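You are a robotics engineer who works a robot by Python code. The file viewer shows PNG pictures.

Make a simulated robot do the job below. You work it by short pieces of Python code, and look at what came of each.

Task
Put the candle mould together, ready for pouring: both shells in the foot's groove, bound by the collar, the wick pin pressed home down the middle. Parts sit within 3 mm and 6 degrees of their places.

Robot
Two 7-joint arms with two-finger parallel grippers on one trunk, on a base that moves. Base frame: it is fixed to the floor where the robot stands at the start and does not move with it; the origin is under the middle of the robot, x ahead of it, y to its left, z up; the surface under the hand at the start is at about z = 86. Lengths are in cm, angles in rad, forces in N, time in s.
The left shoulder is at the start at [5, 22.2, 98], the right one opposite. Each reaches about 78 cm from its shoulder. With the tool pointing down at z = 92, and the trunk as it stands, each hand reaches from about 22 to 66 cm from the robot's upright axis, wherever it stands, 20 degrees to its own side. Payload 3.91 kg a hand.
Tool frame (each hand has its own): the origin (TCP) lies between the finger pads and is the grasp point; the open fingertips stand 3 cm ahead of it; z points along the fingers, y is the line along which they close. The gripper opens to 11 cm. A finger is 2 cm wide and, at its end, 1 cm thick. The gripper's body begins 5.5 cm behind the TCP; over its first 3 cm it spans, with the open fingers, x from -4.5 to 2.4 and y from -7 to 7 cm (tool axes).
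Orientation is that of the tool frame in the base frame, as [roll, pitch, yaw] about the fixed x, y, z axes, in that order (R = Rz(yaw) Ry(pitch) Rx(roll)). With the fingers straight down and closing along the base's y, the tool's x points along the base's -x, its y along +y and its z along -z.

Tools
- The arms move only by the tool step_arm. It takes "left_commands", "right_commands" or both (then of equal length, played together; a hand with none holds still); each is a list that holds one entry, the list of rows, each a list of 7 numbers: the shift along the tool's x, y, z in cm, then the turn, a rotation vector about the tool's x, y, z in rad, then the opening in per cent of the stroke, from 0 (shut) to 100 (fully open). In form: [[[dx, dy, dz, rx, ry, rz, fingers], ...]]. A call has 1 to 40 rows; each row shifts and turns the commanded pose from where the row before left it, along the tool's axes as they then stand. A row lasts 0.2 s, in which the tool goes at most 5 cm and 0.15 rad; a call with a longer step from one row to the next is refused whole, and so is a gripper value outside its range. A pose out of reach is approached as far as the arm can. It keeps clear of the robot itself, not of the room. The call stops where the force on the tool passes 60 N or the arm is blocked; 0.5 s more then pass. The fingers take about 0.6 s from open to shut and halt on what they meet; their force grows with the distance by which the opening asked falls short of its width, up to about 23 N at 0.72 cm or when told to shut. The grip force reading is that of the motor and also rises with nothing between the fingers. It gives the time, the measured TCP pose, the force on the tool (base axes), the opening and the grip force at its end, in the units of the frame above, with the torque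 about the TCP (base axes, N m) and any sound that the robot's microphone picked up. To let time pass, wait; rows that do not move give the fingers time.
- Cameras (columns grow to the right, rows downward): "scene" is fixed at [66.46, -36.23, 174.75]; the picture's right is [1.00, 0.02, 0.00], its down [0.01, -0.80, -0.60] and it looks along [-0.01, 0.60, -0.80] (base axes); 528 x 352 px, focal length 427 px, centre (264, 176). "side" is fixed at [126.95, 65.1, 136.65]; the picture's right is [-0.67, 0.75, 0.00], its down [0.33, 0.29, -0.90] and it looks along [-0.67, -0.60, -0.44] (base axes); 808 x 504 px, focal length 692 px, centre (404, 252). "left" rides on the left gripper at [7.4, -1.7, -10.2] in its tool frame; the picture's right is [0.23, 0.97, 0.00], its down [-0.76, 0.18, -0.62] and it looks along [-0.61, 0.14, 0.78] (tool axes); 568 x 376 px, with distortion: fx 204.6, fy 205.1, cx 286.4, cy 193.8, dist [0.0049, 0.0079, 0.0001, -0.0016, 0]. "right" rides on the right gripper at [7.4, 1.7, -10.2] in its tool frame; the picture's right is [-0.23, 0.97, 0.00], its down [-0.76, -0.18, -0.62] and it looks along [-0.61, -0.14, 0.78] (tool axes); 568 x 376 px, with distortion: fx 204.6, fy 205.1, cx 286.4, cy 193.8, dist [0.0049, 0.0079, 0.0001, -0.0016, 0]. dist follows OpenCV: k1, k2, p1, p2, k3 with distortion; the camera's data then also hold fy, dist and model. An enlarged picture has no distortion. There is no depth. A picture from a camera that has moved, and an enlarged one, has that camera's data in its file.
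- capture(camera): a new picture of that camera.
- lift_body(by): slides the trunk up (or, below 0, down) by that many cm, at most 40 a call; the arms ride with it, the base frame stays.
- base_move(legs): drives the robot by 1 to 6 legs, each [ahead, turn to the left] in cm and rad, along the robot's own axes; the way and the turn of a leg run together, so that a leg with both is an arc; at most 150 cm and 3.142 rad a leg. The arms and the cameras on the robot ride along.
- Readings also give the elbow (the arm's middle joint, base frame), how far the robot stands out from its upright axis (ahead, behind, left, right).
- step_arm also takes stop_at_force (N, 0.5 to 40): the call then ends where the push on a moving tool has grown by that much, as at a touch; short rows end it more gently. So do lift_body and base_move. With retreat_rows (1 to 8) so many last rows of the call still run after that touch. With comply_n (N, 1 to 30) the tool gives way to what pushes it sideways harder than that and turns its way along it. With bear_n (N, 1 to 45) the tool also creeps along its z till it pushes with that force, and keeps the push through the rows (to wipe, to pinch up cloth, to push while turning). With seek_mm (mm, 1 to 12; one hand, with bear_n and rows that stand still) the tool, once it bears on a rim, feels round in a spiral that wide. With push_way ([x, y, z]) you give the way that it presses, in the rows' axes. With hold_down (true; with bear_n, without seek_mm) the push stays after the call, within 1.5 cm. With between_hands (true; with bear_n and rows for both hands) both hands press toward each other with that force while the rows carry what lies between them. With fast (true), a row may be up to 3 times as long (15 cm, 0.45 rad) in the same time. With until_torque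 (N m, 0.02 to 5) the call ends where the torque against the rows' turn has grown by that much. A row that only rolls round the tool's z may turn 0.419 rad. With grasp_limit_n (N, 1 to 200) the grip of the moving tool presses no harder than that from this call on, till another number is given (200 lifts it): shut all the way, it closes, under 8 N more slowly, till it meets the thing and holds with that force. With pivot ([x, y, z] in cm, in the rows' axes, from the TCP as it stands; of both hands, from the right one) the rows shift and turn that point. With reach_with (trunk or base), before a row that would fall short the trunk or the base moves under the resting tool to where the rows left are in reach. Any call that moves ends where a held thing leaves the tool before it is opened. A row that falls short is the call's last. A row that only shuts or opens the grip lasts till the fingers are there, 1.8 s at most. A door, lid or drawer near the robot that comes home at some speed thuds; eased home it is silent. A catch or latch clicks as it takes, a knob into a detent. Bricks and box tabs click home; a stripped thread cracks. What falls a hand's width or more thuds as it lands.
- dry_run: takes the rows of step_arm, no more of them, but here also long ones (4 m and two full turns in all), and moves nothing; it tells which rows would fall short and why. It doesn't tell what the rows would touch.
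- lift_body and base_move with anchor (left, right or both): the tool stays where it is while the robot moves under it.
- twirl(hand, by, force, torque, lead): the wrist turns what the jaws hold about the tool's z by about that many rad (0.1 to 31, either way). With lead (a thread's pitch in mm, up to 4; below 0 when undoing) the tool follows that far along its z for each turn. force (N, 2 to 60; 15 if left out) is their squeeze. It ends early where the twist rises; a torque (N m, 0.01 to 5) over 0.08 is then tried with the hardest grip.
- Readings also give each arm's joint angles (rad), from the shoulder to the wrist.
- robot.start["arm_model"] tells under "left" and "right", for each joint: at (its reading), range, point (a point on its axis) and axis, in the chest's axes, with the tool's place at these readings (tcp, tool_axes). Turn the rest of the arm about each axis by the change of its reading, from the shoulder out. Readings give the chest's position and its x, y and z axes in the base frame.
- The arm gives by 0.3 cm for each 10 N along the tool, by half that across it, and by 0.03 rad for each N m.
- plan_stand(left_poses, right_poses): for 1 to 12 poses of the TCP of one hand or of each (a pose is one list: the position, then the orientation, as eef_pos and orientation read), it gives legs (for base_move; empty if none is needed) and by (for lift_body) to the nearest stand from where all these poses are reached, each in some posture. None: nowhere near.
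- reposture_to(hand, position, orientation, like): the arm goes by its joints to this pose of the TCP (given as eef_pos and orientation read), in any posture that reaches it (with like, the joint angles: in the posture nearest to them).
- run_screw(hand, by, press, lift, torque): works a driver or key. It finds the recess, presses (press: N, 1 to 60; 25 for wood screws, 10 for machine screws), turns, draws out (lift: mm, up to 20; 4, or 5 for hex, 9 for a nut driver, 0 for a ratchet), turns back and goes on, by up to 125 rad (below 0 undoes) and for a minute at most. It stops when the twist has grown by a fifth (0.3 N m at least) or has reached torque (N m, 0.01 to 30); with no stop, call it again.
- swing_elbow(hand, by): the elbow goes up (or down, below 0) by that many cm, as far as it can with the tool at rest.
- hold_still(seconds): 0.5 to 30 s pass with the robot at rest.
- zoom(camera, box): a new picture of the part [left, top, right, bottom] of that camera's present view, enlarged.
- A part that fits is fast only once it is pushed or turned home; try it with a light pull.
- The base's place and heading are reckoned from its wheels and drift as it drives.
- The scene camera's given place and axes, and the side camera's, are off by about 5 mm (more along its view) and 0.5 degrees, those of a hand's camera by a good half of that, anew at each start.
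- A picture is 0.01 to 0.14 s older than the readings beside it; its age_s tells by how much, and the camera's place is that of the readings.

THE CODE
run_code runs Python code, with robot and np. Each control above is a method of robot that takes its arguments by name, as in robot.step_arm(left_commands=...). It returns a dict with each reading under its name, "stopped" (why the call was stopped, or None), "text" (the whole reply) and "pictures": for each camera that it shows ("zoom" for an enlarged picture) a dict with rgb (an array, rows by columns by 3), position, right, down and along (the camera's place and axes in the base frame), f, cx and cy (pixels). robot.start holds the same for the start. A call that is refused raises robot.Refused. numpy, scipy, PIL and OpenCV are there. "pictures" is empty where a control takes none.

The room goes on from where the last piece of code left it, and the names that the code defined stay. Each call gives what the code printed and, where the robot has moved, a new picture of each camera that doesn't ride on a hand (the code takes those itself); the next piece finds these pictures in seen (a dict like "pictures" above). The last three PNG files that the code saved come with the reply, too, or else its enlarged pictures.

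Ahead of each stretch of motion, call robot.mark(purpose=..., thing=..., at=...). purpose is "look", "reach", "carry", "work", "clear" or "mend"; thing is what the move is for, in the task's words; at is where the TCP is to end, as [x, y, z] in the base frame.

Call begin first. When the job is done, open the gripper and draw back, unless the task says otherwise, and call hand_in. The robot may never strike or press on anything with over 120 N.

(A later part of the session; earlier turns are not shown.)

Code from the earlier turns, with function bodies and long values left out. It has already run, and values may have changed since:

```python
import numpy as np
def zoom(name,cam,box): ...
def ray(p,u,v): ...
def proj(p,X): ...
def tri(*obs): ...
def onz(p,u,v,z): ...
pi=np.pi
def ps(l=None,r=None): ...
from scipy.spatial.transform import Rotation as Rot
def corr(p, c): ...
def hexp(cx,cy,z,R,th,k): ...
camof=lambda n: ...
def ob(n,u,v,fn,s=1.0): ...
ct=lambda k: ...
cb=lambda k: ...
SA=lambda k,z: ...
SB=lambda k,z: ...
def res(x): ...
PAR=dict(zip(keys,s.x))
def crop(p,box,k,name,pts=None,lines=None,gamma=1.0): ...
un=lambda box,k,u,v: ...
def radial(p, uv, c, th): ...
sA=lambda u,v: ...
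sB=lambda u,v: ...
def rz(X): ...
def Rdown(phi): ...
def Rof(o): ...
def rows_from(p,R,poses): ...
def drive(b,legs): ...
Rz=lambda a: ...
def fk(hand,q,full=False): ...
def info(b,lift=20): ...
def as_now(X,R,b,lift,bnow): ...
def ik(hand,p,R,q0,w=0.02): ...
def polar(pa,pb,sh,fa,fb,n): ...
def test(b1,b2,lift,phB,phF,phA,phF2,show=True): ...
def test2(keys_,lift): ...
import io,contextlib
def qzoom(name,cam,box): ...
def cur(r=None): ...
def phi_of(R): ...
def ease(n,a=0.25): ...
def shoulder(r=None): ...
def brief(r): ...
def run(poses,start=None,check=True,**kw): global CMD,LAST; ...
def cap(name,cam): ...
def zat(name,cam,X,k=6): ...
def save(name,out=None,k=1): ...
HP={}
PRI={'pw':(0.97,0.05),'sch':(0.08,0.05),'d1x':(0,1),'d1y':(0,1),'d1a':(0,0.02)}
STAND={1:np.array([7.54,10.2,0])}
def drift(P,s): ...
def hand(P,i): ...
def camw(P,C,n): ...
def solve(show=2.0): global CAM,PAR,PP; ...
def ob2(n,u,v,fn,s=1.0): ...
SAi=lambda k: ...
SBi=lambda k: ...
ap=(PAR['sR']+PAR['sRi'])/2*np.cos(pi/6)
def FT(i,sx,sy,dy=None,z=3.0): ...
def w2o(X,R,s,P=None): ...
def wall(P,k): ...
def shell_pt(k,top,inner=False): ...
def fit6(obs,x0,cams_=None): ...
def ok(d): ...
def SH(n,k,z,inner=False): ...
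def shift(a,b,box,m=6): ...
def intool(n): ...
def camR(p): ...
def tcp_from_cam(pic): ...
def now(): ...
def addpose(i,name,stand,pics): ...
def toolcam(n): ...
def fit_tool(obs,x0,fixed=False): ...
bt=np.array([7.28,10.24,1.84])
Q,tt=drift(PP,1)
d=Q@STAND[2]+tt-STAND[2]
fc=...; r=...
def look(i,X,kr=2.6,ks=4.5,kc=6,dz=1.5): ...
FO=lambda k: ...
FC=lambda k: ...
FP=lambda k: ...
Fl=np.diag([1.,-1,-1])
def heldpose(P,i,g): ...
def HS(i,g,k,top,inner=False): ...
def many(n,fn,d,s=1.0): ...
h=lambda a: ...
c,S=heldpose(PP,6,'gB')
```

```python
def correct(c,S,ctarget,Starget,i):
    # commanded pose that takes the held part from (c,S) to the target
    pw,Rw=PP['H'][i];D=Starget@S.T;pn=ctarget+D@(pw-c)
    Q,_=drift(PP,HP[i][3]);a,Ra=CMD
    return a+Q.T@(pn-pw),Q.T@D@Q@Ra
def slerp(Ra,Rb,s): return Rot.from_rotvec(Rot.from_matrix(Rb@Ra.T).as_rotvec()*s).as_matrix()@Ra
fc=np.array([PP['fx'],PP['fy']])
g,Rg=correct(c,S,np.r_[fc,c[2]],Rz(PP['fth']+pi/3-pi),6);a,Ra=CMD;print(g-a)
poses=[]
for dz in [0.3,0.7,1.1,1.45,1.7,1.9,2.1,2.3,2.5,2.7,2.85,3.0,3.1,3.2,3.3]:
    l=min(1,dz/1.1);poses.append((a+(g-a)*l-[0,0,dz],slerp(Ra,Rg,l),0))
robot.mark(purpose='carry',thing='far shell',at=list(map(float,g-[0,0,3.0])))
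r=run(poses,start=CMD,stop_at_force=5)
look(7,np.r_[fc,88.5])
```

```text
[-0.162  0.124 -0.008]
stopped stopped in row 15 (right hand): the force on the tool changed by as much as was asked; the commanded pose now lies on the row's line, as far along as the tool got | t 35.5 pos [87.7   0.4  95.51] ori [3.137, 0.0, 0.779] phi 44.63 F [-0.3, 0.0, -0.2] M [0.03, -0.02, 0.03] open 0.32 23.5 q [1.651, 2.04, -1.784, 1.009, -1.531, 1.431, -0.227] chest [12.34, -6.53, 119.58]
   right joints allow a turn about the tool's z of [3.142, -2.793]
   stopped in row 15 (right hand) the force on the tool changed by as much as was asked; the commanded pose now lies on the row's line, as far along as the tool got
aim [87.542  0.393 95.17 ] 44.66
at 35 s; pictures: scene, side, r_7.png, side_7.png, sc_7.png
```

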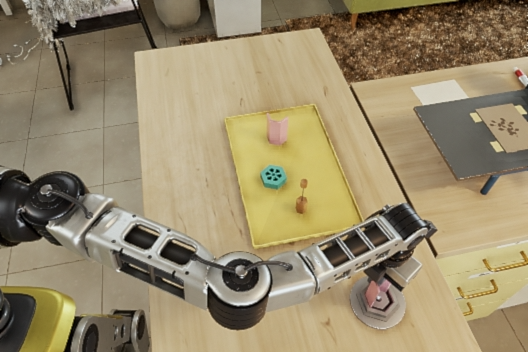

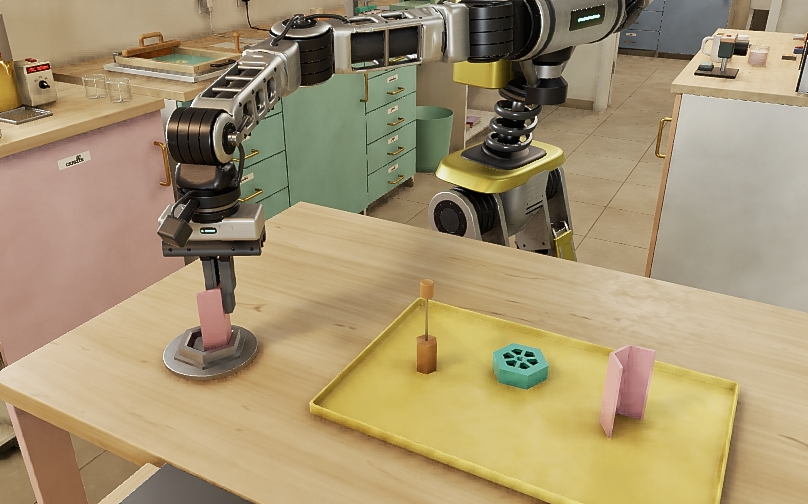

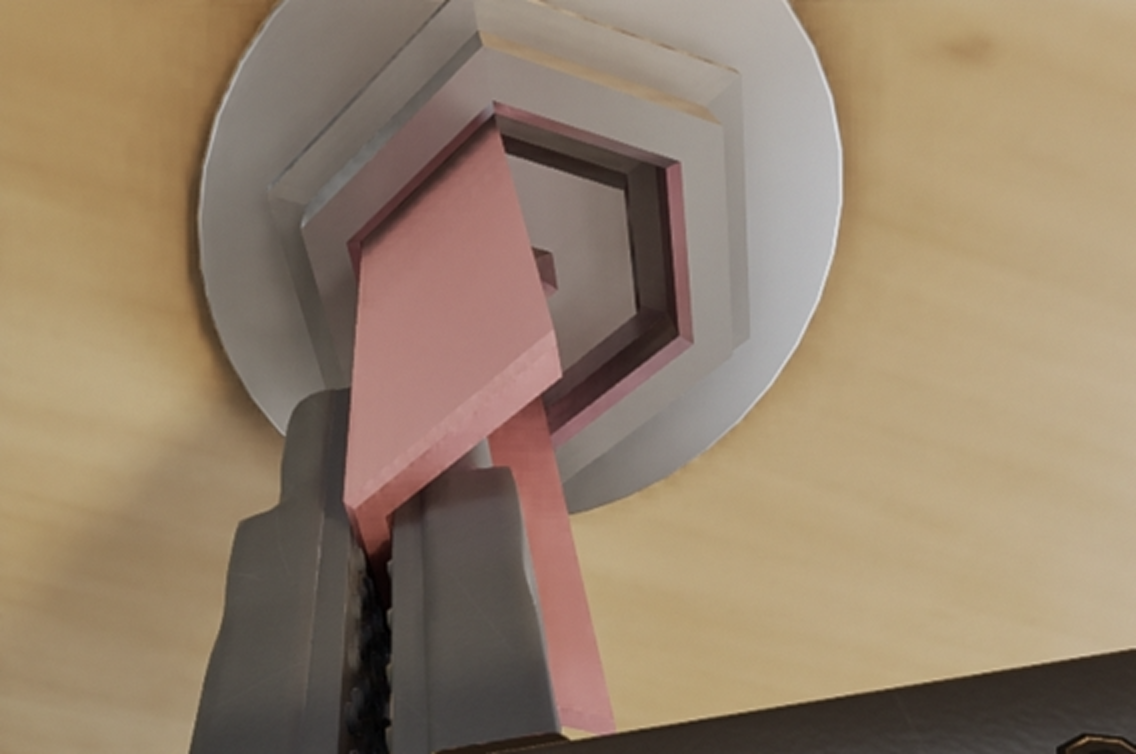

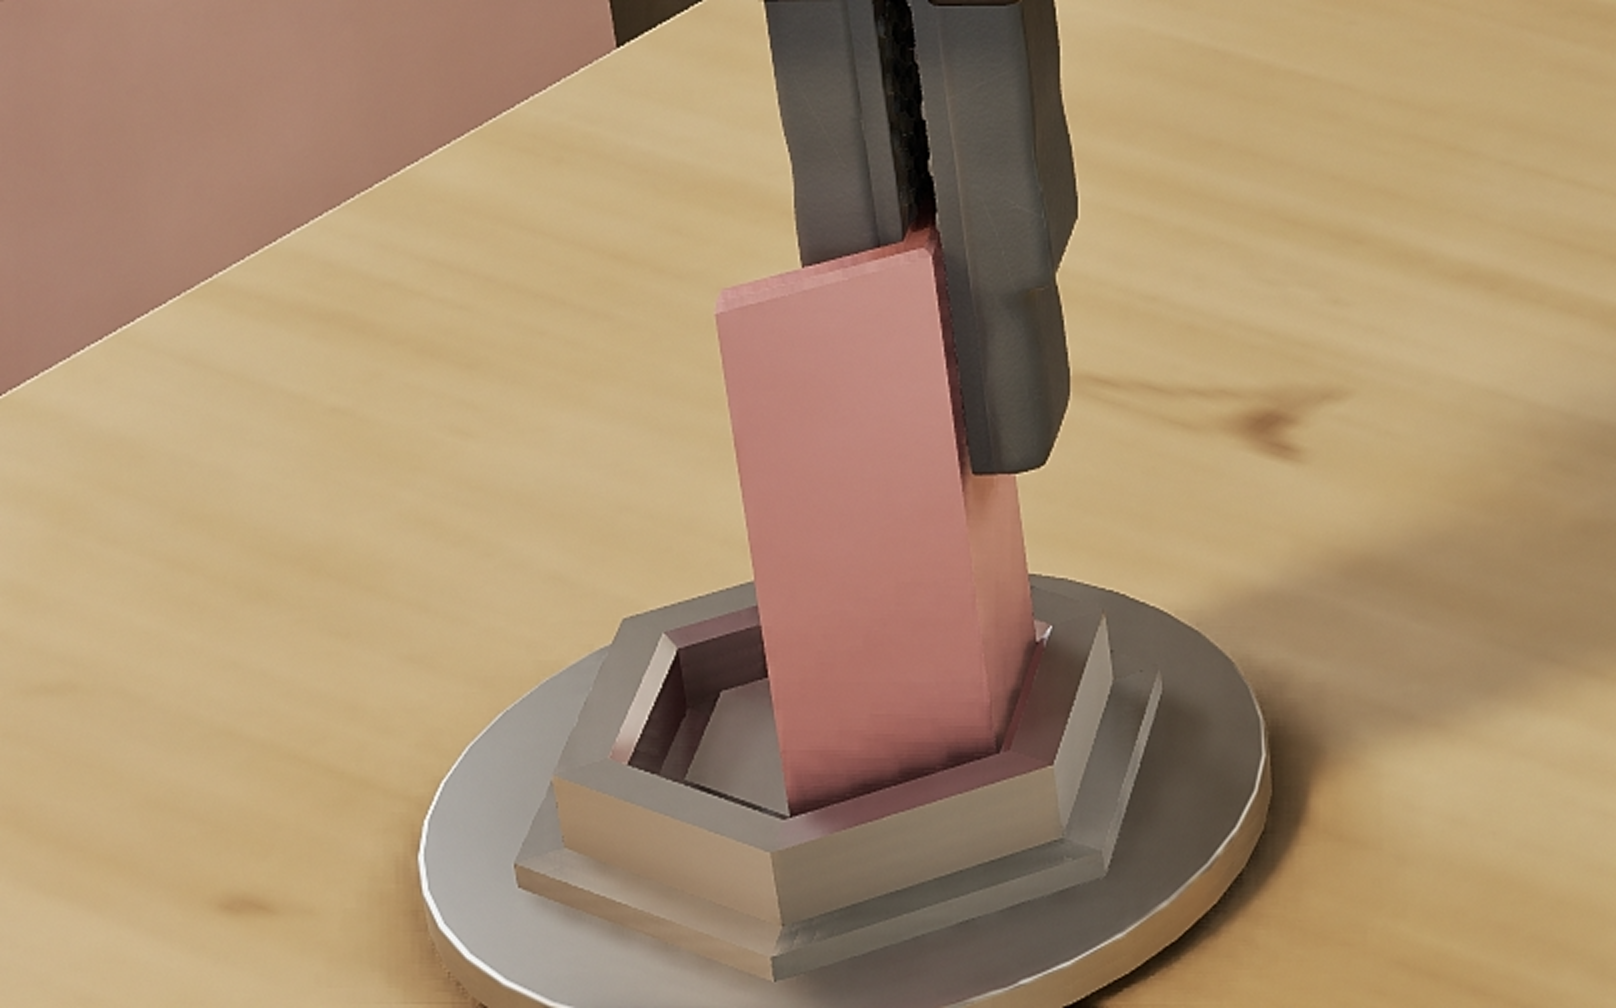

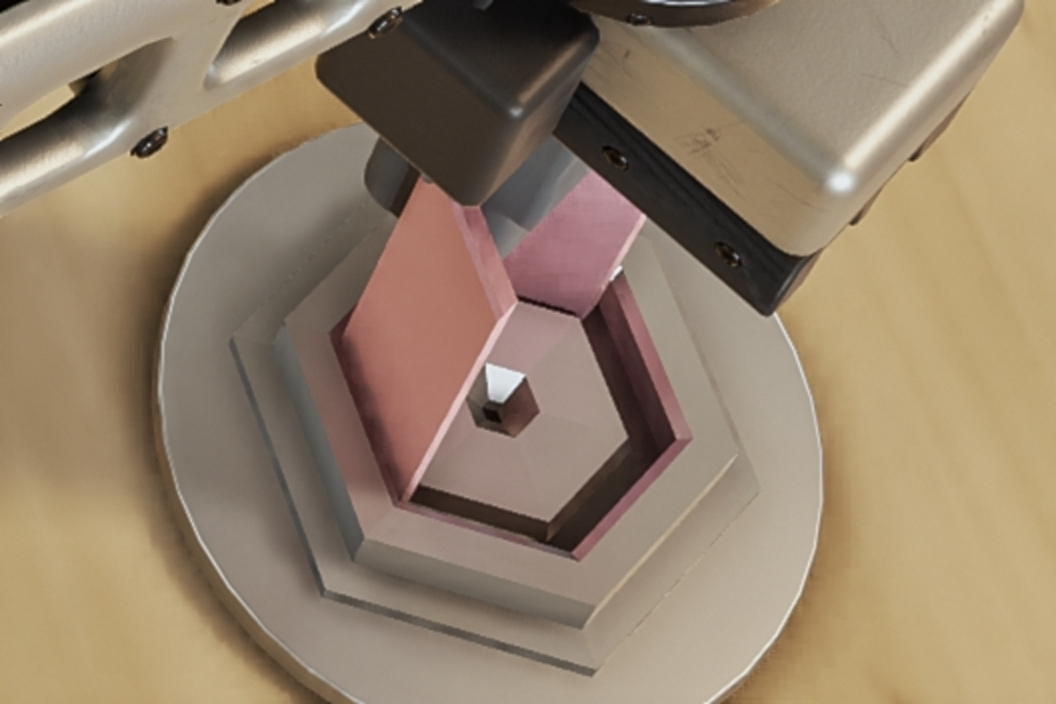

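```python
addpose(7,'r_7',2,['r_7'])
many('r_7',FC,{1:(494,100),0:(680,162),5:(695,343),2:(346,244)},.6);many('r_7',FP,{0:(625,192),5:(638,313)},.6)
h=lambda a:HS(7,'gB',*a)
many('r_7',h,{(2,1):(343,501),(3,1,1):(563,375),(2,1,1):(387,514)})
many('side_7',FO,{5:(622,618),0:(553,779),1:(771,851),2:(1053,764),3:(1103,610)})
many('side_7',h,{(3,1):(715,315),(2,1):(933,260)})
many('sc_7',FC,{0:(692,438),5:(579,561),4:(393,506),3:(330,335)},.7)
many('sc_7',h,{(0,1):(499,319),(0,1,1):(517,302)})
solve(2.8)
c,S=heldpose(PP,7,'gB');print('shell base',c,Rot.from_matrix(S).as_euler('zxy'),'foot',PP['fx'],PP['fy'],PP['fz'],PP['fth']+pi/3-pi)
print(PP['H'][7][0],now()[0])
```

```text
{'fx': 88.967, 'fy': -2.089, 'fth': -0.275, 'fz': 88.428, 'fRo': 3.912, 'fRc': 3.132, 'fRp': 2.193, 'fzp': 87.74, 'cx': 66.68, 'cy': 29.361, 'cth': -0.198, 'cz': 88.415, 'cR': 3.395, 'tz': 86.485, 'ax': 67.412, 'ay': 43.513, 'ath': -0.235, 'bx': 78.651, 'by': 45.074, 'bth': -1.12, 'sR': 2.86, 'sz': 95.319, 'px': 73.424, 'py': 20.309, 'pz': 98.318, 'pbz': 90.397, 'sRi': 2.403, 'sch': 0.066, 'pw': 0.962, 'd1x': -0.214, 'd1y': -0.05, 'd1a': -0.009, 'po': 0.093, 'b2x': 77.139, 'b2y': 39.894, 'b2th': -1.095, 'd2x': -0.346, 'd2y': -0.201, 'd2a': -0.009, 'gB0': -0.024, 'gB1': 2.28, 'gB2': 8.093, 'gB3': 3.141, 'gB4': 0.0, 'gB5': -0.005}
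{'scene': array([-0.356, -0.168,  0.689, -0.001, -0.007, -0.006]), 'side': array([-0.019, -0.106,  0.313, -0.008, -0.005, -0.002]), 'left': array([ 0.073, -0.012,  0.218,  0.002,  0.001,  0.001]), 'right': array([ 0.083,  0.103, -0.158,  0.004, -0.003,  0.001])}
rms 0.7413772609119746
('sc_6', 274.5, 138.5) [ 0.599 -2.84 ]
shell base [88.921 -2.124 87.284] [-2.371 -0.007  0.001] foot 88.96661544656592 -2.0890285460129956 88.42790746379275 -2.368988508654593
[87.327 -0.442 95.367] [87.649  0.401 95.389]
at 35 s; pictures: none, as the robot has not moved
```

```python
def rounded(pts,rad):
    pts=[np.array(p,float) for p in pts];out=[pts[0]]
    for i in range(1,len(pts)-1):
        a,b,c=pts[i-1:i+2];la,lc=np.linalg.norm(a-b),np.linalg.norm(c-b)
        ra,rc=rad[i-1]
        p=b+(a-b)/la*min(ra,la);q=b+(c-b)/lc*min(rc,lc)
        for t in np.linspace(0,1,20): out.append((1-t)**2*p+2*t*(1-t)*b+t*t*q)
    out.append(pts[-1]);return np.array(out)
def timed(path,vmax=4.5,acc=0.7,v0=0.4,v1=0.3):
    d=np.r_[0,np.cumsum(np.linalg.norm(np.diff(path,axis=0),axis=1))];L=d[-1]
    s=np.linspace(0,L,2000);v=np.minimum(vmax,np.minimum(np.sqrt(v0**2+2*acc*s),np.sqrt(v1**2+2*acc*(L-s))))
    t=np.r_[0,np.cumsum(np.diff(s)/v[1:])];n=int(np.ceil(t[-1]));ss=np.interp(np.linspace(0,t[-1],n+1)[1:],t,s)
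    return [np.array([np.interp(x,d,path[:,j]) for j in range(3)]) for x in ss],ss,L
def travel(pts,rad,Ra,Rb,g0,g1,s0=4,s1=1,**kw):
    X,ss,L=timed(rounded(pts,rad),**kw);out=[]
    for x,s in zip(X,ss):
        u=float(np.clip((s-s0)/(L-s0-s1),0,1));out.append((x,slerp(Ra,Rb,u),g0+(g1-g0)*u))
    return out
a=np.array([CMD[0][0],CMD[0][1],95.47]);Ra=CMD[1];PLACE_B=(a.copy(),Ra.copy())
robot.mark(purpose='clear',thing='first shell',at=list(map(float,a)))
r=run([(a,Ra,20)],start=(a,Ra),check=False)
g,Rg=w2o(wall(PP,'a')+[0,0,5.2],Rdown(PP['ath']),2)
poses=travel([a,[a[0],a[1],105],[g[0],g[1],105],g],[(4.5,8),(8,3.5)],Ra,Rg,20,20,s0=5)
robot.mark(purpose='reach',thing='second shell',at=list(map(float,g)))
if r['right_opening']>1.8: r=run(poses,start=CMD)
X=wall(PP,'a')
zat('r_8','right',X+[0,1,-1],2.6);zat('side_8','side',X+[0,0,-1],4);zat('sc_8','scene',X+[0,0,-1],6);zat('side_8F','side',np.r_[fc,91.5],4.5)
save('r_8',k=2);save('side_8',k=2);save('sc_8',k=2)
```

```text
stopped None | t 36.0 pos [87.7   0.39 95.5 ] ori [3.137, 0.0, 0.779] phi 44.63 F [0.3, 0.2, 0.3] M [-0.02, 0.02, 0.01] open 2.23 0.1 q [1.651, 2.04, -1.784, 1.009, -1.531, 1.431, -0.227] chest [12.35, -6.53, 119.58]
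   left_mean force [-0.13, -0.14, 0.49]
   right_mean force [-0.18, -0.29, 0.57]
   right joints allow a turn about the tool's z of [3.142, -2.793]
aim [87.542  0.393 95.47 ] 44.66
stopped None | t 40.0 pos [ 66.89  42.1  100.4 ] ori [-3.14, 0.004, -0.227] phi -13.01 F [-0.8, -0.3, -0.3] M [0.0, 0.02, -0.01] open 2.23 0.0 q [1.424, 1.103, -1.326, 0.934, -1.689, 1.621, 1.628] chest [12.48, -6.57, 119.99]
   right joints allow a turn about the tool's z of [1.396, -4.538]
aim [ 66.808  41.971 100.585] -12.97
at 40 s; pictures: scene, side, r_8.png, side_8.png, sc_8.png
```

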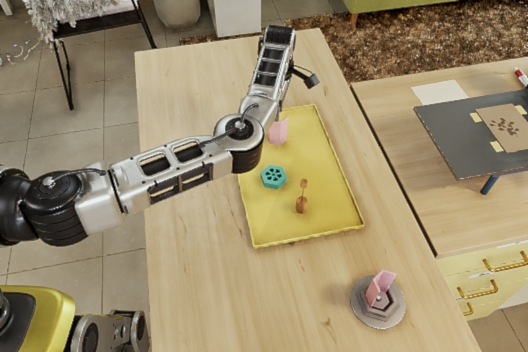

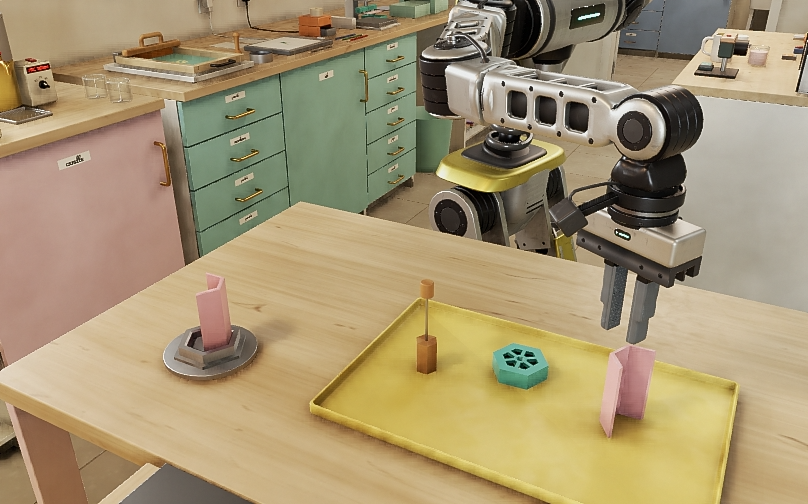

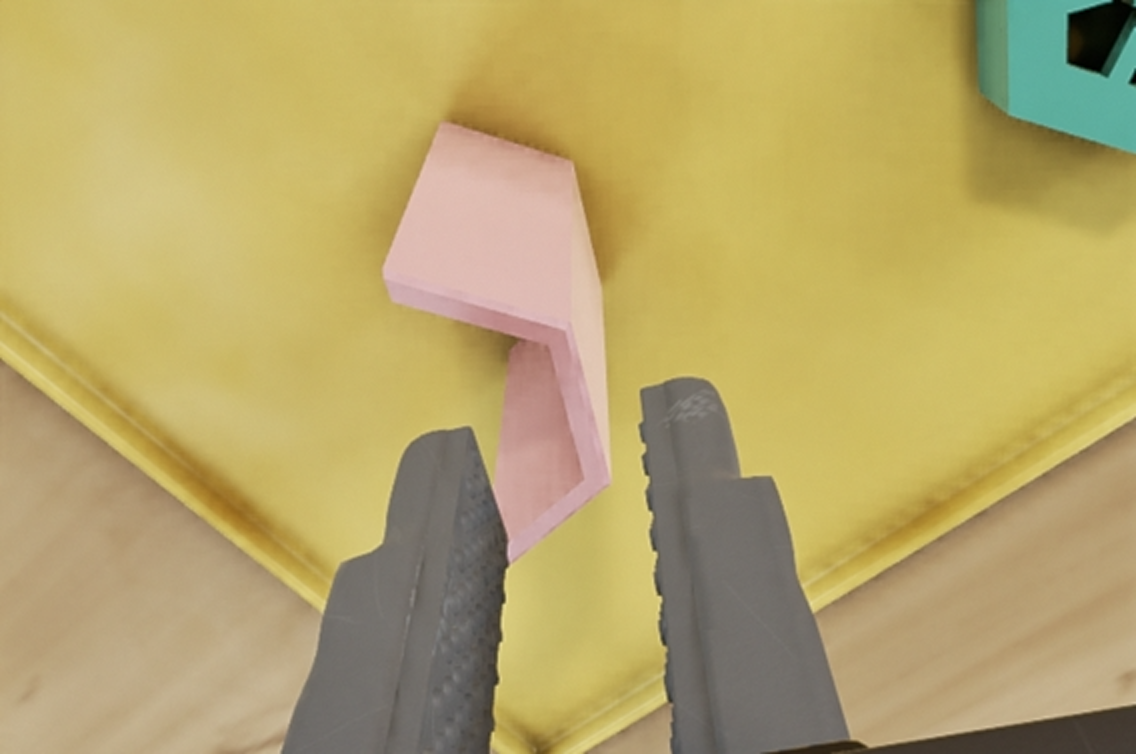

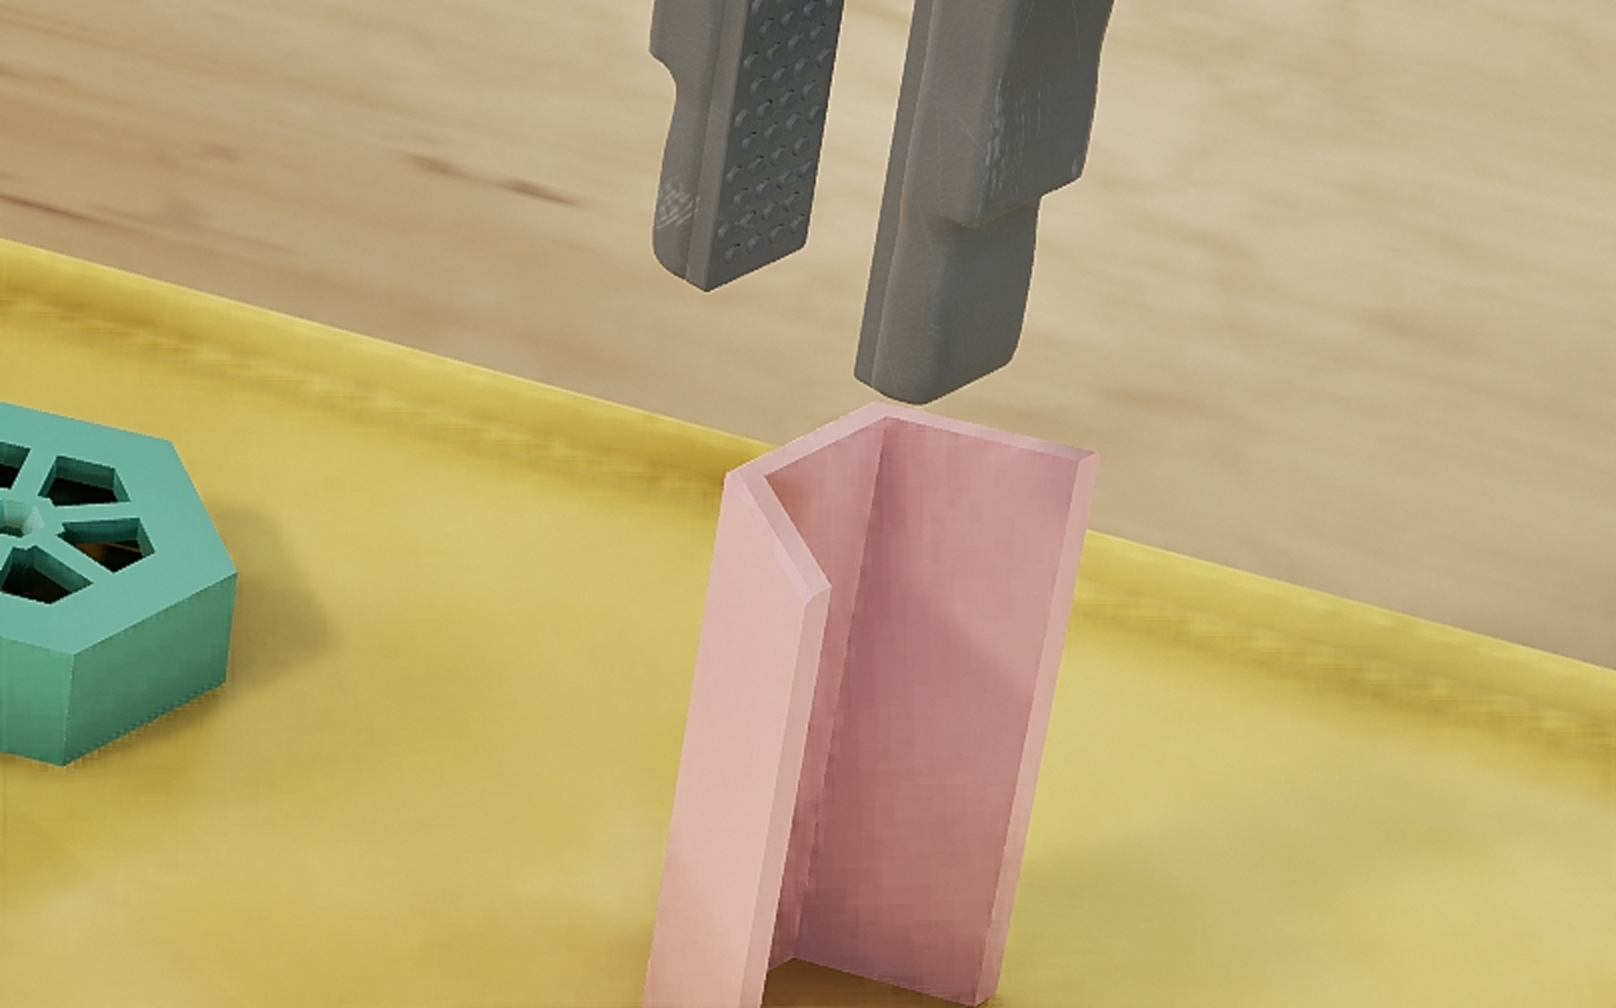

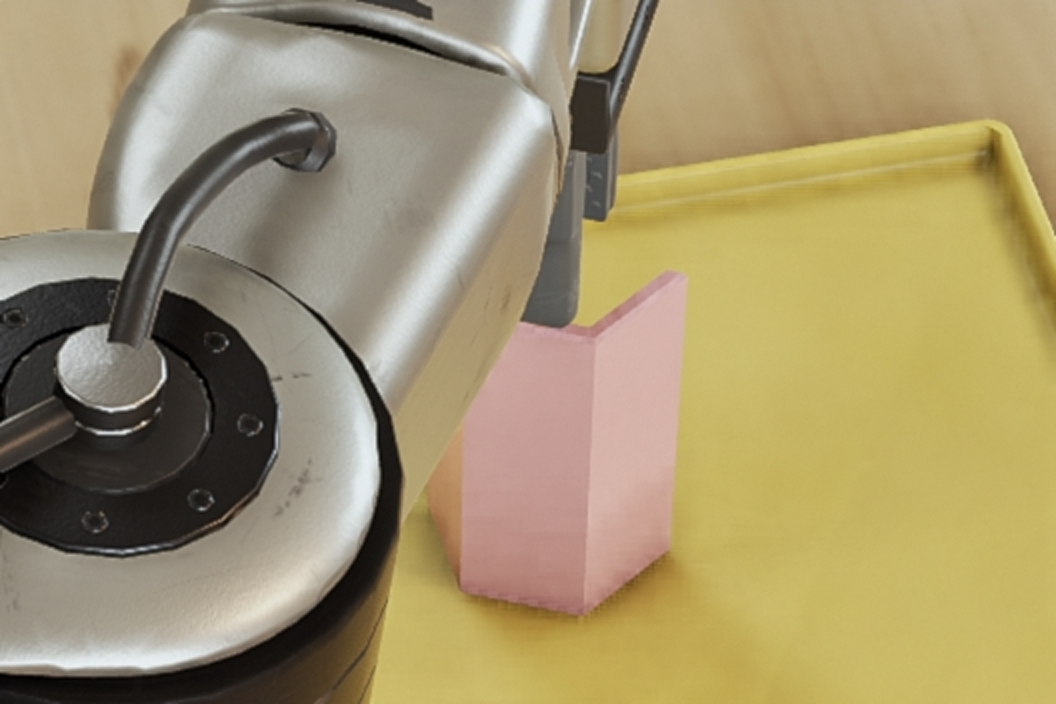

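```python
addpose(8,'r_8',2,['r_8'])
s_=lambda a:SH('a',*a)
many('r_8',s_,{(0,'sz'):(383,268),(1,'sz'):(571,318),(2,'sz'):(611,484),(0,'sz',1):(392,301),(1,'sz',1):(549,346),(2,'sz',1):(584,479),(0,'tz'):(443,123),(1,'tz'):(572,161)})
many('r_8',lambda a:FT(8,*a),{(1,-1):(470,426),(-1,-1):(507,539),(1,1):(640,389)},2)
many('side_8',s_,{(0,'sz'):(806,603),(1,'sz'):(727,474),(3,'sz'):(1100,455),(0,'sz',1):(832,586),(1,'sz',1):(763,476),(2,'sz',1):(886,416),(3,'sz',1):(1079,460)})
many('side_8',lambda a:FT(8,*a),{(1,1):(707,292),(-1,1):(804,246),(1,-1):(854,376)},1.5)
with contextlib.redirect_stdout(io.StringIO()) as f_: solve(2.8)
print(f_.getvalue()[f_.getvalue().index('rms'):])
pw,Rw=PP['H'][8];rel=Rw.T@(wall(PP,'a')-pw);print(rel,PP['ath']-phi_of(Rw),Rot.from_matrix(Rw).as_euler('xyz'))
if np.abs(rel[:2]).max()<0.6:
    a,Ra=CMD;goal=a+(wall(PP,'a')-pw)-[0,0,0.8];fa=phi_of(Ra);fg=fa+PP['ath']-phi_of(Rw)
    poses=[]
    for s in np.linspace(0,1,13)[1:]:
        l=min(1,s/0.25);poses.append((a+(goal-a)*[l,l,s],Rdown(fa+(fg-fa)*l),20))
    robot.mark(purpose='reach',thing='second shell',at=list(map(float,goal)))
    r=run(poses,start=CMD,stop_at_force=4)
    zat('r_9','right',cur()[0]+[0.5,0.3,-2],2.2);save('r_9',k=2);save('side_8F',k=2)
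```

```text
rms 0.7418825231894258

[-0.213  0.058  5.108] 0.0009094098973851106 [-3.14   0.003 -0.236]
stopped None | t 42.8 pos [66.61 42.06 94.59] ori [-3.14, 0.004, -0.225] phi -12.89 F [-0.3, -0.7, 0.7] M [-0.01, -0.03, -0.02] open 2.23 0.1 q [1.297, 1.086, -1.335, 0.915, -1.663, 1.485, 1.625] chest [12.48, -6.56, 119.99]
   right joints allow a turn about the tool's z of [1.396, -4.538]
aim [66.572 41.974 94.678] -12.91
at 43 s; pictures: scene, side, r_9.png, side_8F.png
```

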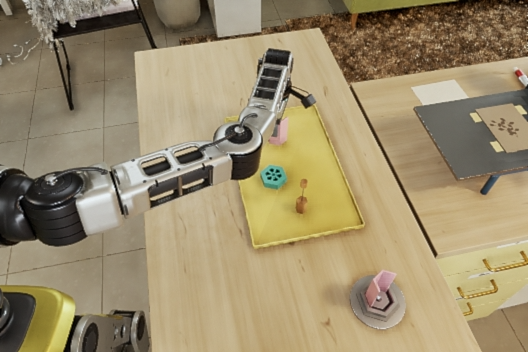

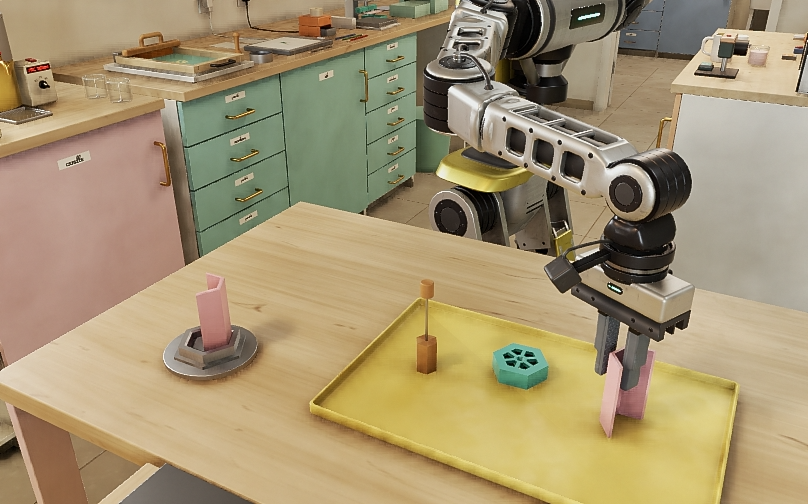

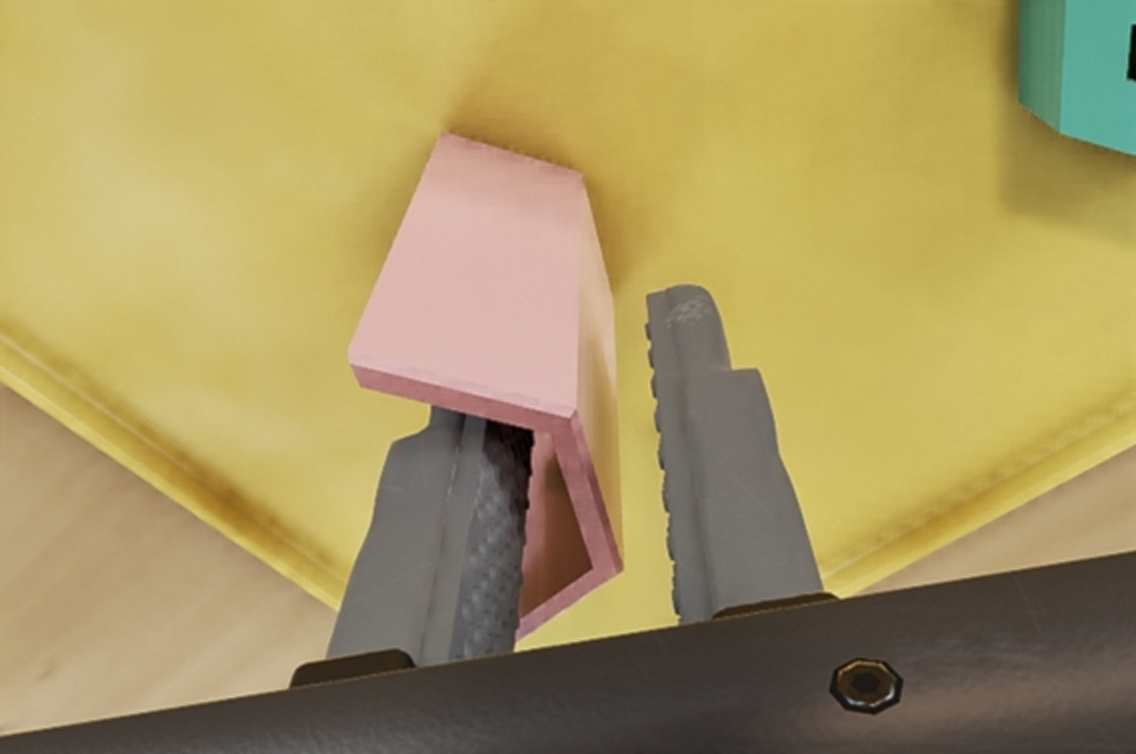

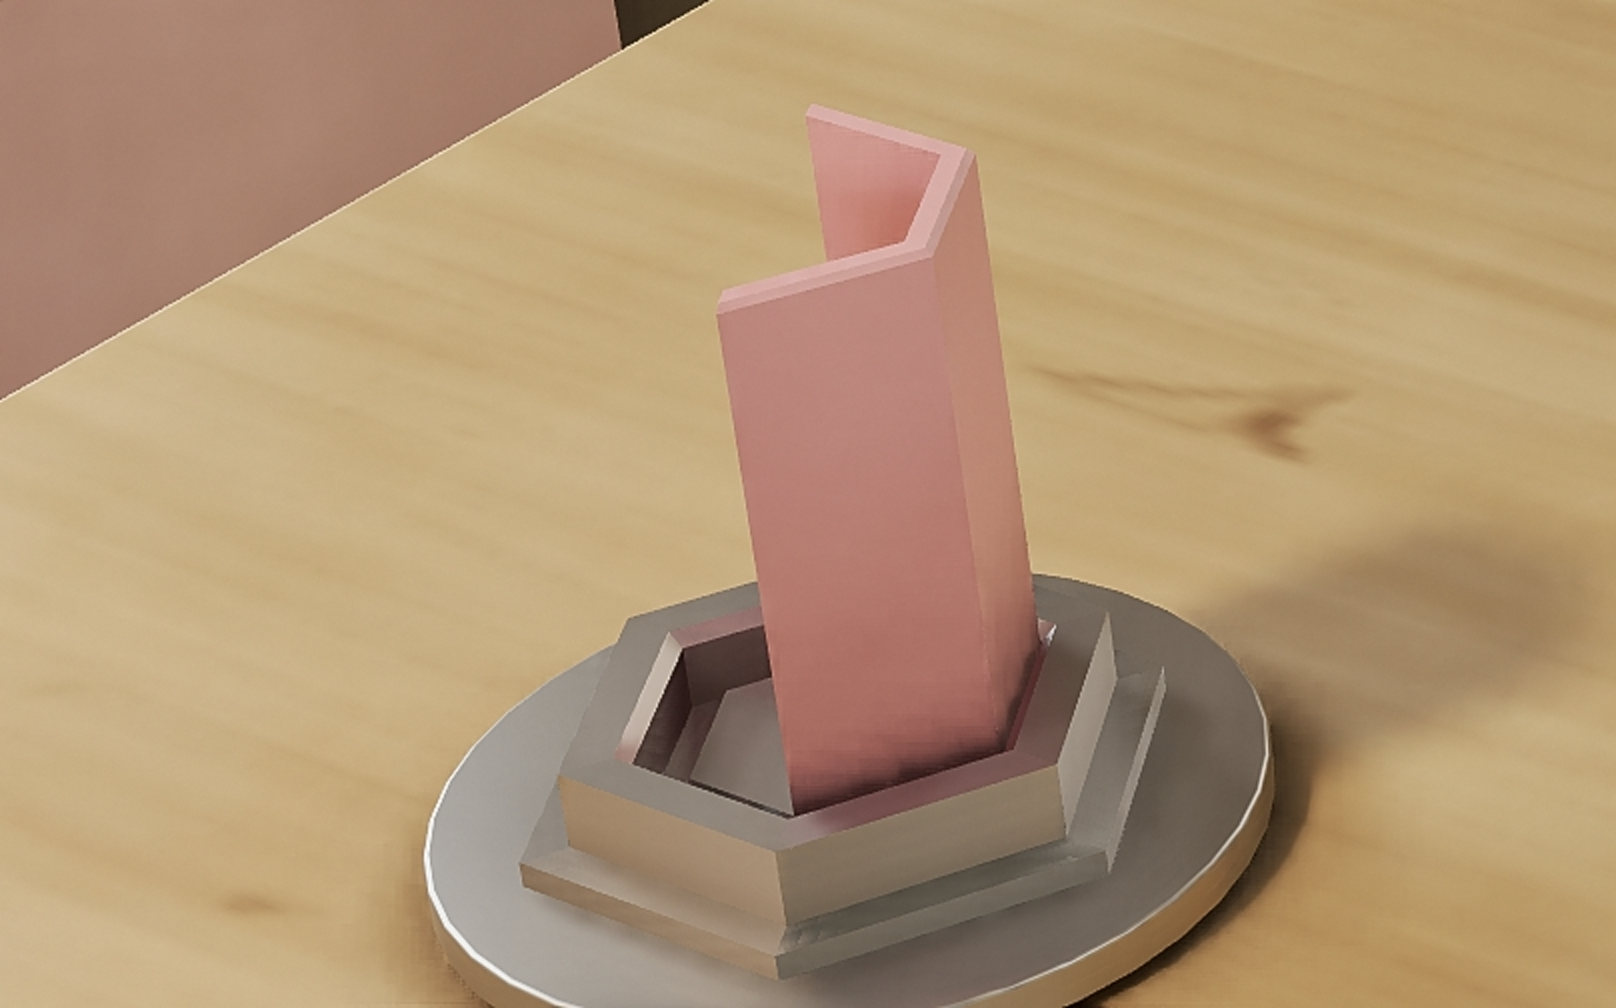

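```python
obs=[('r_9',u/2,v/2,X) for u,v,X in [(359,386,shell_pt(0,1,1)),(550,433,shell_pt(1,1,1)),(593,568,shell_pt(2,1,1)),(348,352,shell_pt(0,1)),(577,405,shell_pt(1,1)),(624,570,shell_pt(2,1)),(444,132,shell_pt(0,0)),(581,173,shell_pt(1,0))]]
c,S=fit_tool(obs,[0,-2.28,8,0,0,0],True);off=np.array([c[0],c[1]+ap,0]);print(off)
if np.abs(off).max()<0.15:
    a,Ra=CMD
    r=run([(a,Ra,0)],start=CMD,check=False)
    if 0.05<r['right_opening']<0.6:
        Rg=PLACE_B[1];g=PLACE_B[0]+Rg@[0,2*ap+0.8,0];g[2]=106.0
        poses=travel([a,[a[0],a[1],109.5],[g[0],g[1],109.5],g],[(9,12),(8,3)],Ra,Rg,0,0,s0=4)
        robot.mark(purpose='carry',thing='second shell',at=list(map(float,g)))
        r=run(poses,start=CMD)
        look(10,np.r_[fc,92],kr=2.4,ks=3.2,dz=2.2)
```

```text
fit [-0.005 -2.285  8.113 -0.005  0.     0.   ] rms 0.5825080422907801
[-0.005 -0.007  0.   ]
stopped None | t 43.4 pos [66.59 42.05 94.59] ori [-3.138, -0.002, -0.225] phi -12.89 F [0.7, 0.0, 0.5] M [-0.02, -0.03, -0.02] open 0.33 23.7 q [1.297, 1.087, -1.337, 0.922, -1.669, 1.484, 1.632] chest [12.48, -6.57, 119.99]
   left_mean force [-0.16, -0.08, -0.06]
   right_mean force [0.04, 0.03, -0.13]
   right joints allow a turn about the tool's z of [1.396, -4.538]
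aim [66.572 41.974 94.678] -12.91
stopped None | t 47.9 pos [ 91.22  -3.23 105.88] ori [3.137, 0.005, 0.78] phi 44.69 F [0.5, 0.5, -0.5] M [-0.03, 0.02, 0.02] open 0.33 23.2 q [1.386, 1.927, -1.285, 0.625, -1.63, 1.689, -0.496] chest [12.44, -6.6, 119.48]
   right joints allow a turn about the tool's z of [3.491, -2.443]
aim [ 91.306  -3.416 106.   ] 44.66
at 48 s; pictures: scene, side, r_10.png, side_10.png, sc_10.png
```

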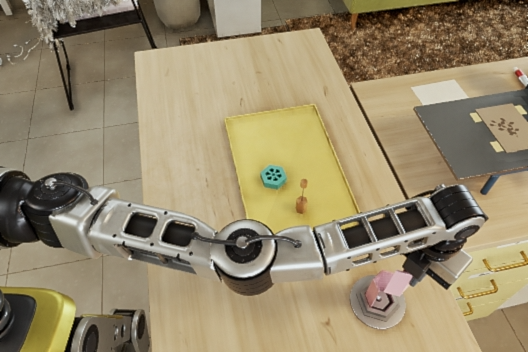

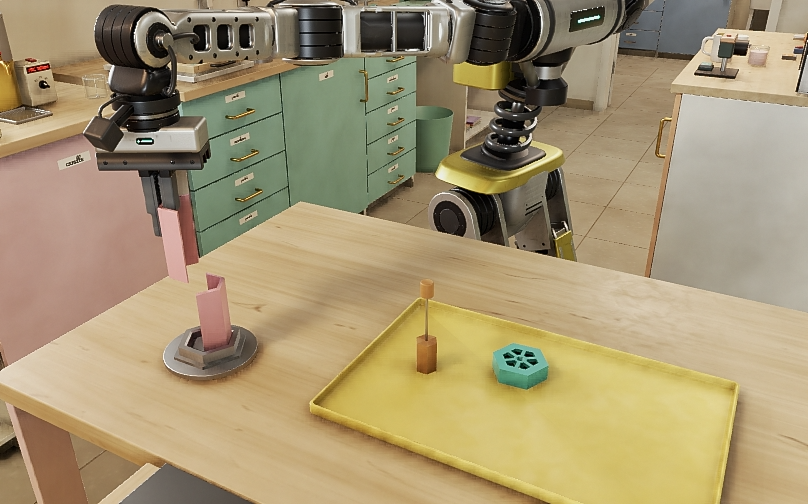

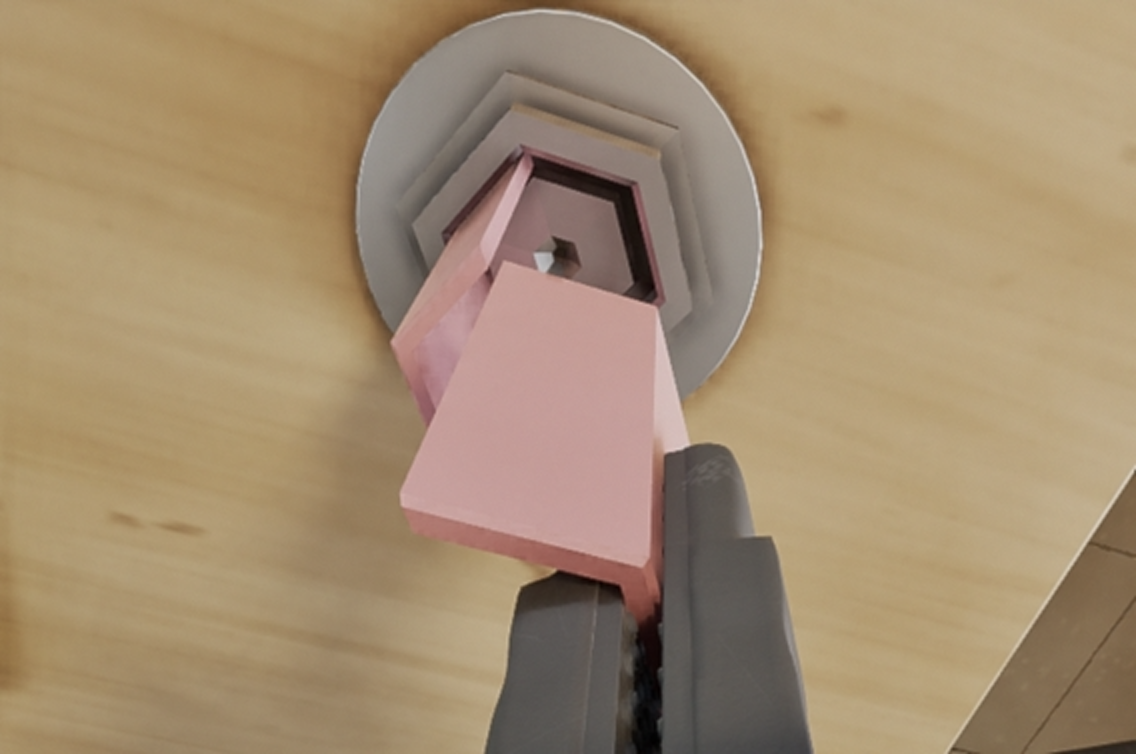

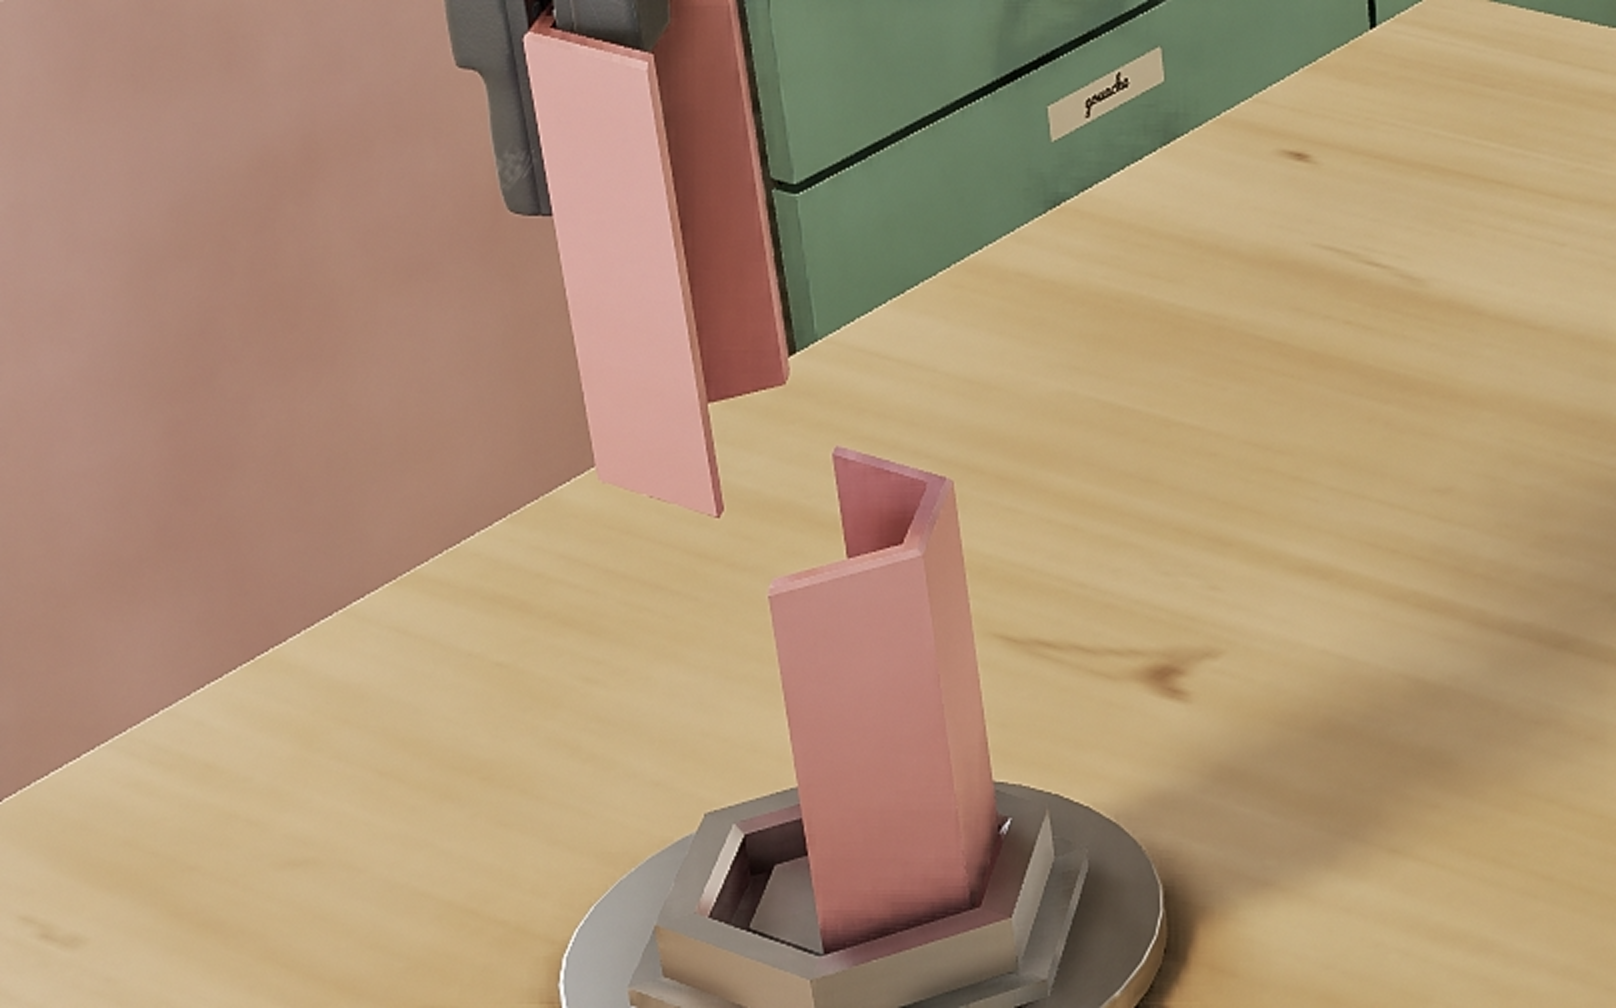

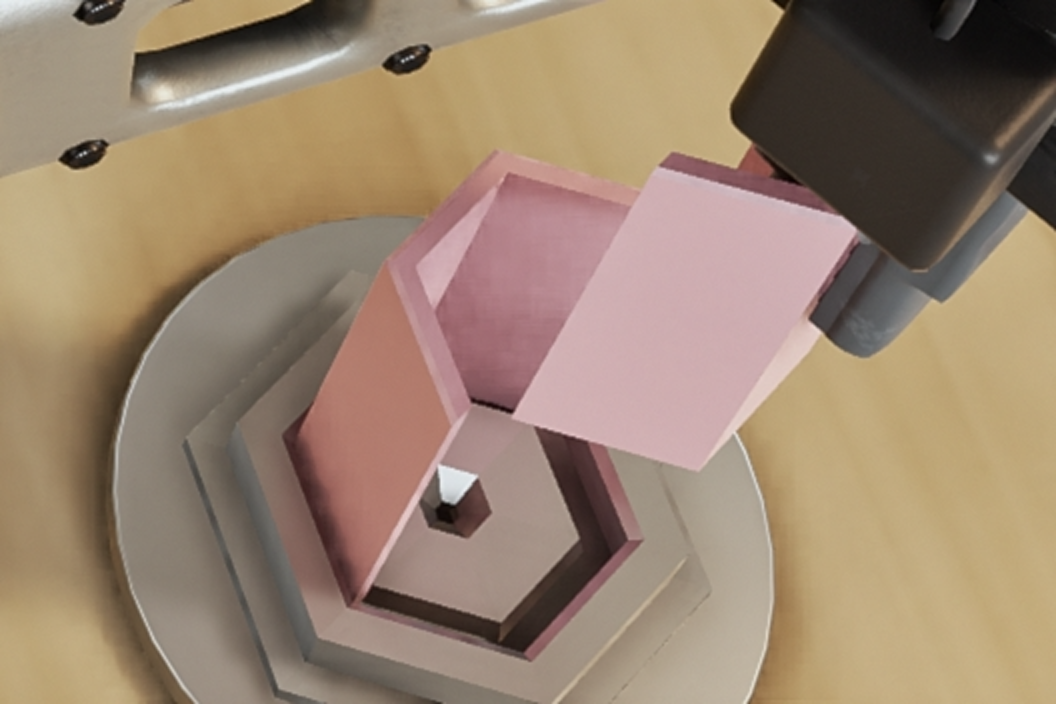

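```python
def qsolve(show=2.8):
    with contextlib.redirect_stdout(io.StringIO()) as f_: solve(show)
    print(f_.getvalue()[f_.getvalue().index('rms'):])
for j,(v,s) in enumerate(zip([0,-2.28,8.1,0,0,0],[.3,.1,.3,.01,.01,.03])): PAR[f'gA{j}']=v;PRI[f'gA{j}']=(v,s)
PAR.update(f2x=PAR['fx'],f2y=PAR['fy'],f2th=PAR['fth'],b3x=PAR['fx'],b3y=PAR['fy'],b3th=-2.37,s3z=96.1)
def F2(Rk,zk,n='f2'): return lambda k:(lambda P:hexp(P[n+'x'],P[n+'y'],P[zk],P[Rk],P[n+'th'],k))
def ST(n): return lambda a:(lambda P:hexp(P[n+'x'],P[n+'y'],P['s3z']+(P['sch'] if a[1] else 0),P['sRi'] if a[1] else P['sR'],P[n+'th'],-a[0]))
addpose(10,'r_10',2,['r_10'])
many('side_8F',F2('fRo','fz'),{5:(628,618),0:(558,779),1:(776,850),2:(1057,763),3:(1109,610)})
many('side_8F',F2('fRc','fz'),{5:(669,632),0:(616,759),1:(792,818),2:(1013,750),3:(1057,624)})
many('side_8F',ST('b3'),{(3,0):(717,315),(2,0):(934,257),(1,0):(975,155),(0,1):(806,115),(1,1):(940,155),(2,1):(904,241),(3,1):(722,289)})
many('sc_10',F2('fRc','fz'),{0:(643,540),5:(531,661),4:(348,607),3:(283,436)},.7);many('sc_10',F2('fRp','fzp'),{0:(581,541),5:(501,624),4:(373,586)},.7)
many('sc_10',ST('b3'),{(0,1):(471,401),(0,0):(452,424),(1,1):(416,268),(1,0):(385,261),(2,1):(507,173)})
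many('r_10',F2('fRc','fz'),{1:(521,146),0:(638,181),5:(666,302),2:(441,233)},.7);many('r_10',F2('fRp','fzp'),{0:(613,204),5:(633,286)},.7)
many('r_10',ST('b3'),{(2,0):(390,343),(3,1):(488,268)})
h=lambda a:HS(10,'gA',*a)
many('r_10',h,{(0,0):(503,260),(1,0):(657,307),(0,1):(400,495),(1,1):(647,556),(0,1,1):(411,533),(1,1,1):(620,586)})
many('side_10',h,{(0,0):(717,517),(1,0):(596,479),(0,1):(646,66),(1,1):(523,39),(3,0,1):(785,384)})
many('sc_10',h,{(3,0):(512,418),(2,0):(699,471),(3,1):(655,173),(3,1,1):(671,152)})
qsolve()
c,S=heldpose(PP,10,'gA');print('A base',c,Rot.from_matrix(S).as_euler('zxy'),{k:round(PP[k],3) for k in PAR if k[:2] in('f2','b3','s3','gA','fx','fy','ft')})
fc=np.array([PP['f2x'],PP['f2y']]);phF=PP['f2th']+pi/3;RF=Rdown(phF)
print('A rel',RF.T@(c-np.r_[fc,c[2]]),'B rel',RF.T@np.r_[PP['b3x']-fc[0],PP['b3y']-fc[1],0])
```

```text
rms 0.7425375122457544

A base [89.551 -2.642 97.764] [ 0.773 -0.01   0.003] {'fx': np.float64(89.061), 'fy': np.float64(-2.104), 'fth': np.float64(-0.275), 'gA0': np.float64(0.036), 'gA1': np.float64(-2.305), 'gA2': np.float64(8.107), 'gA3': np.float64(-0.001), 'gA4': np.float64(-0.0), 'gA5': np.float64(-0.005), 'f2x': np.float64(89.059), 'f2y': np.float64(-2.109), 'f2th': np.float64(-0.277), 'b3x': np.float64(89.047), 'b3y': np.float64(-2.12), 'b3th': np.float64(-2.373), 's3z': np.float64(96.098)}
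A rel [-0.018  0.726  0.   ] B rel [-0.016  0.     0.   ]
at 48 s; pictures: none, as the robot has not moved
```

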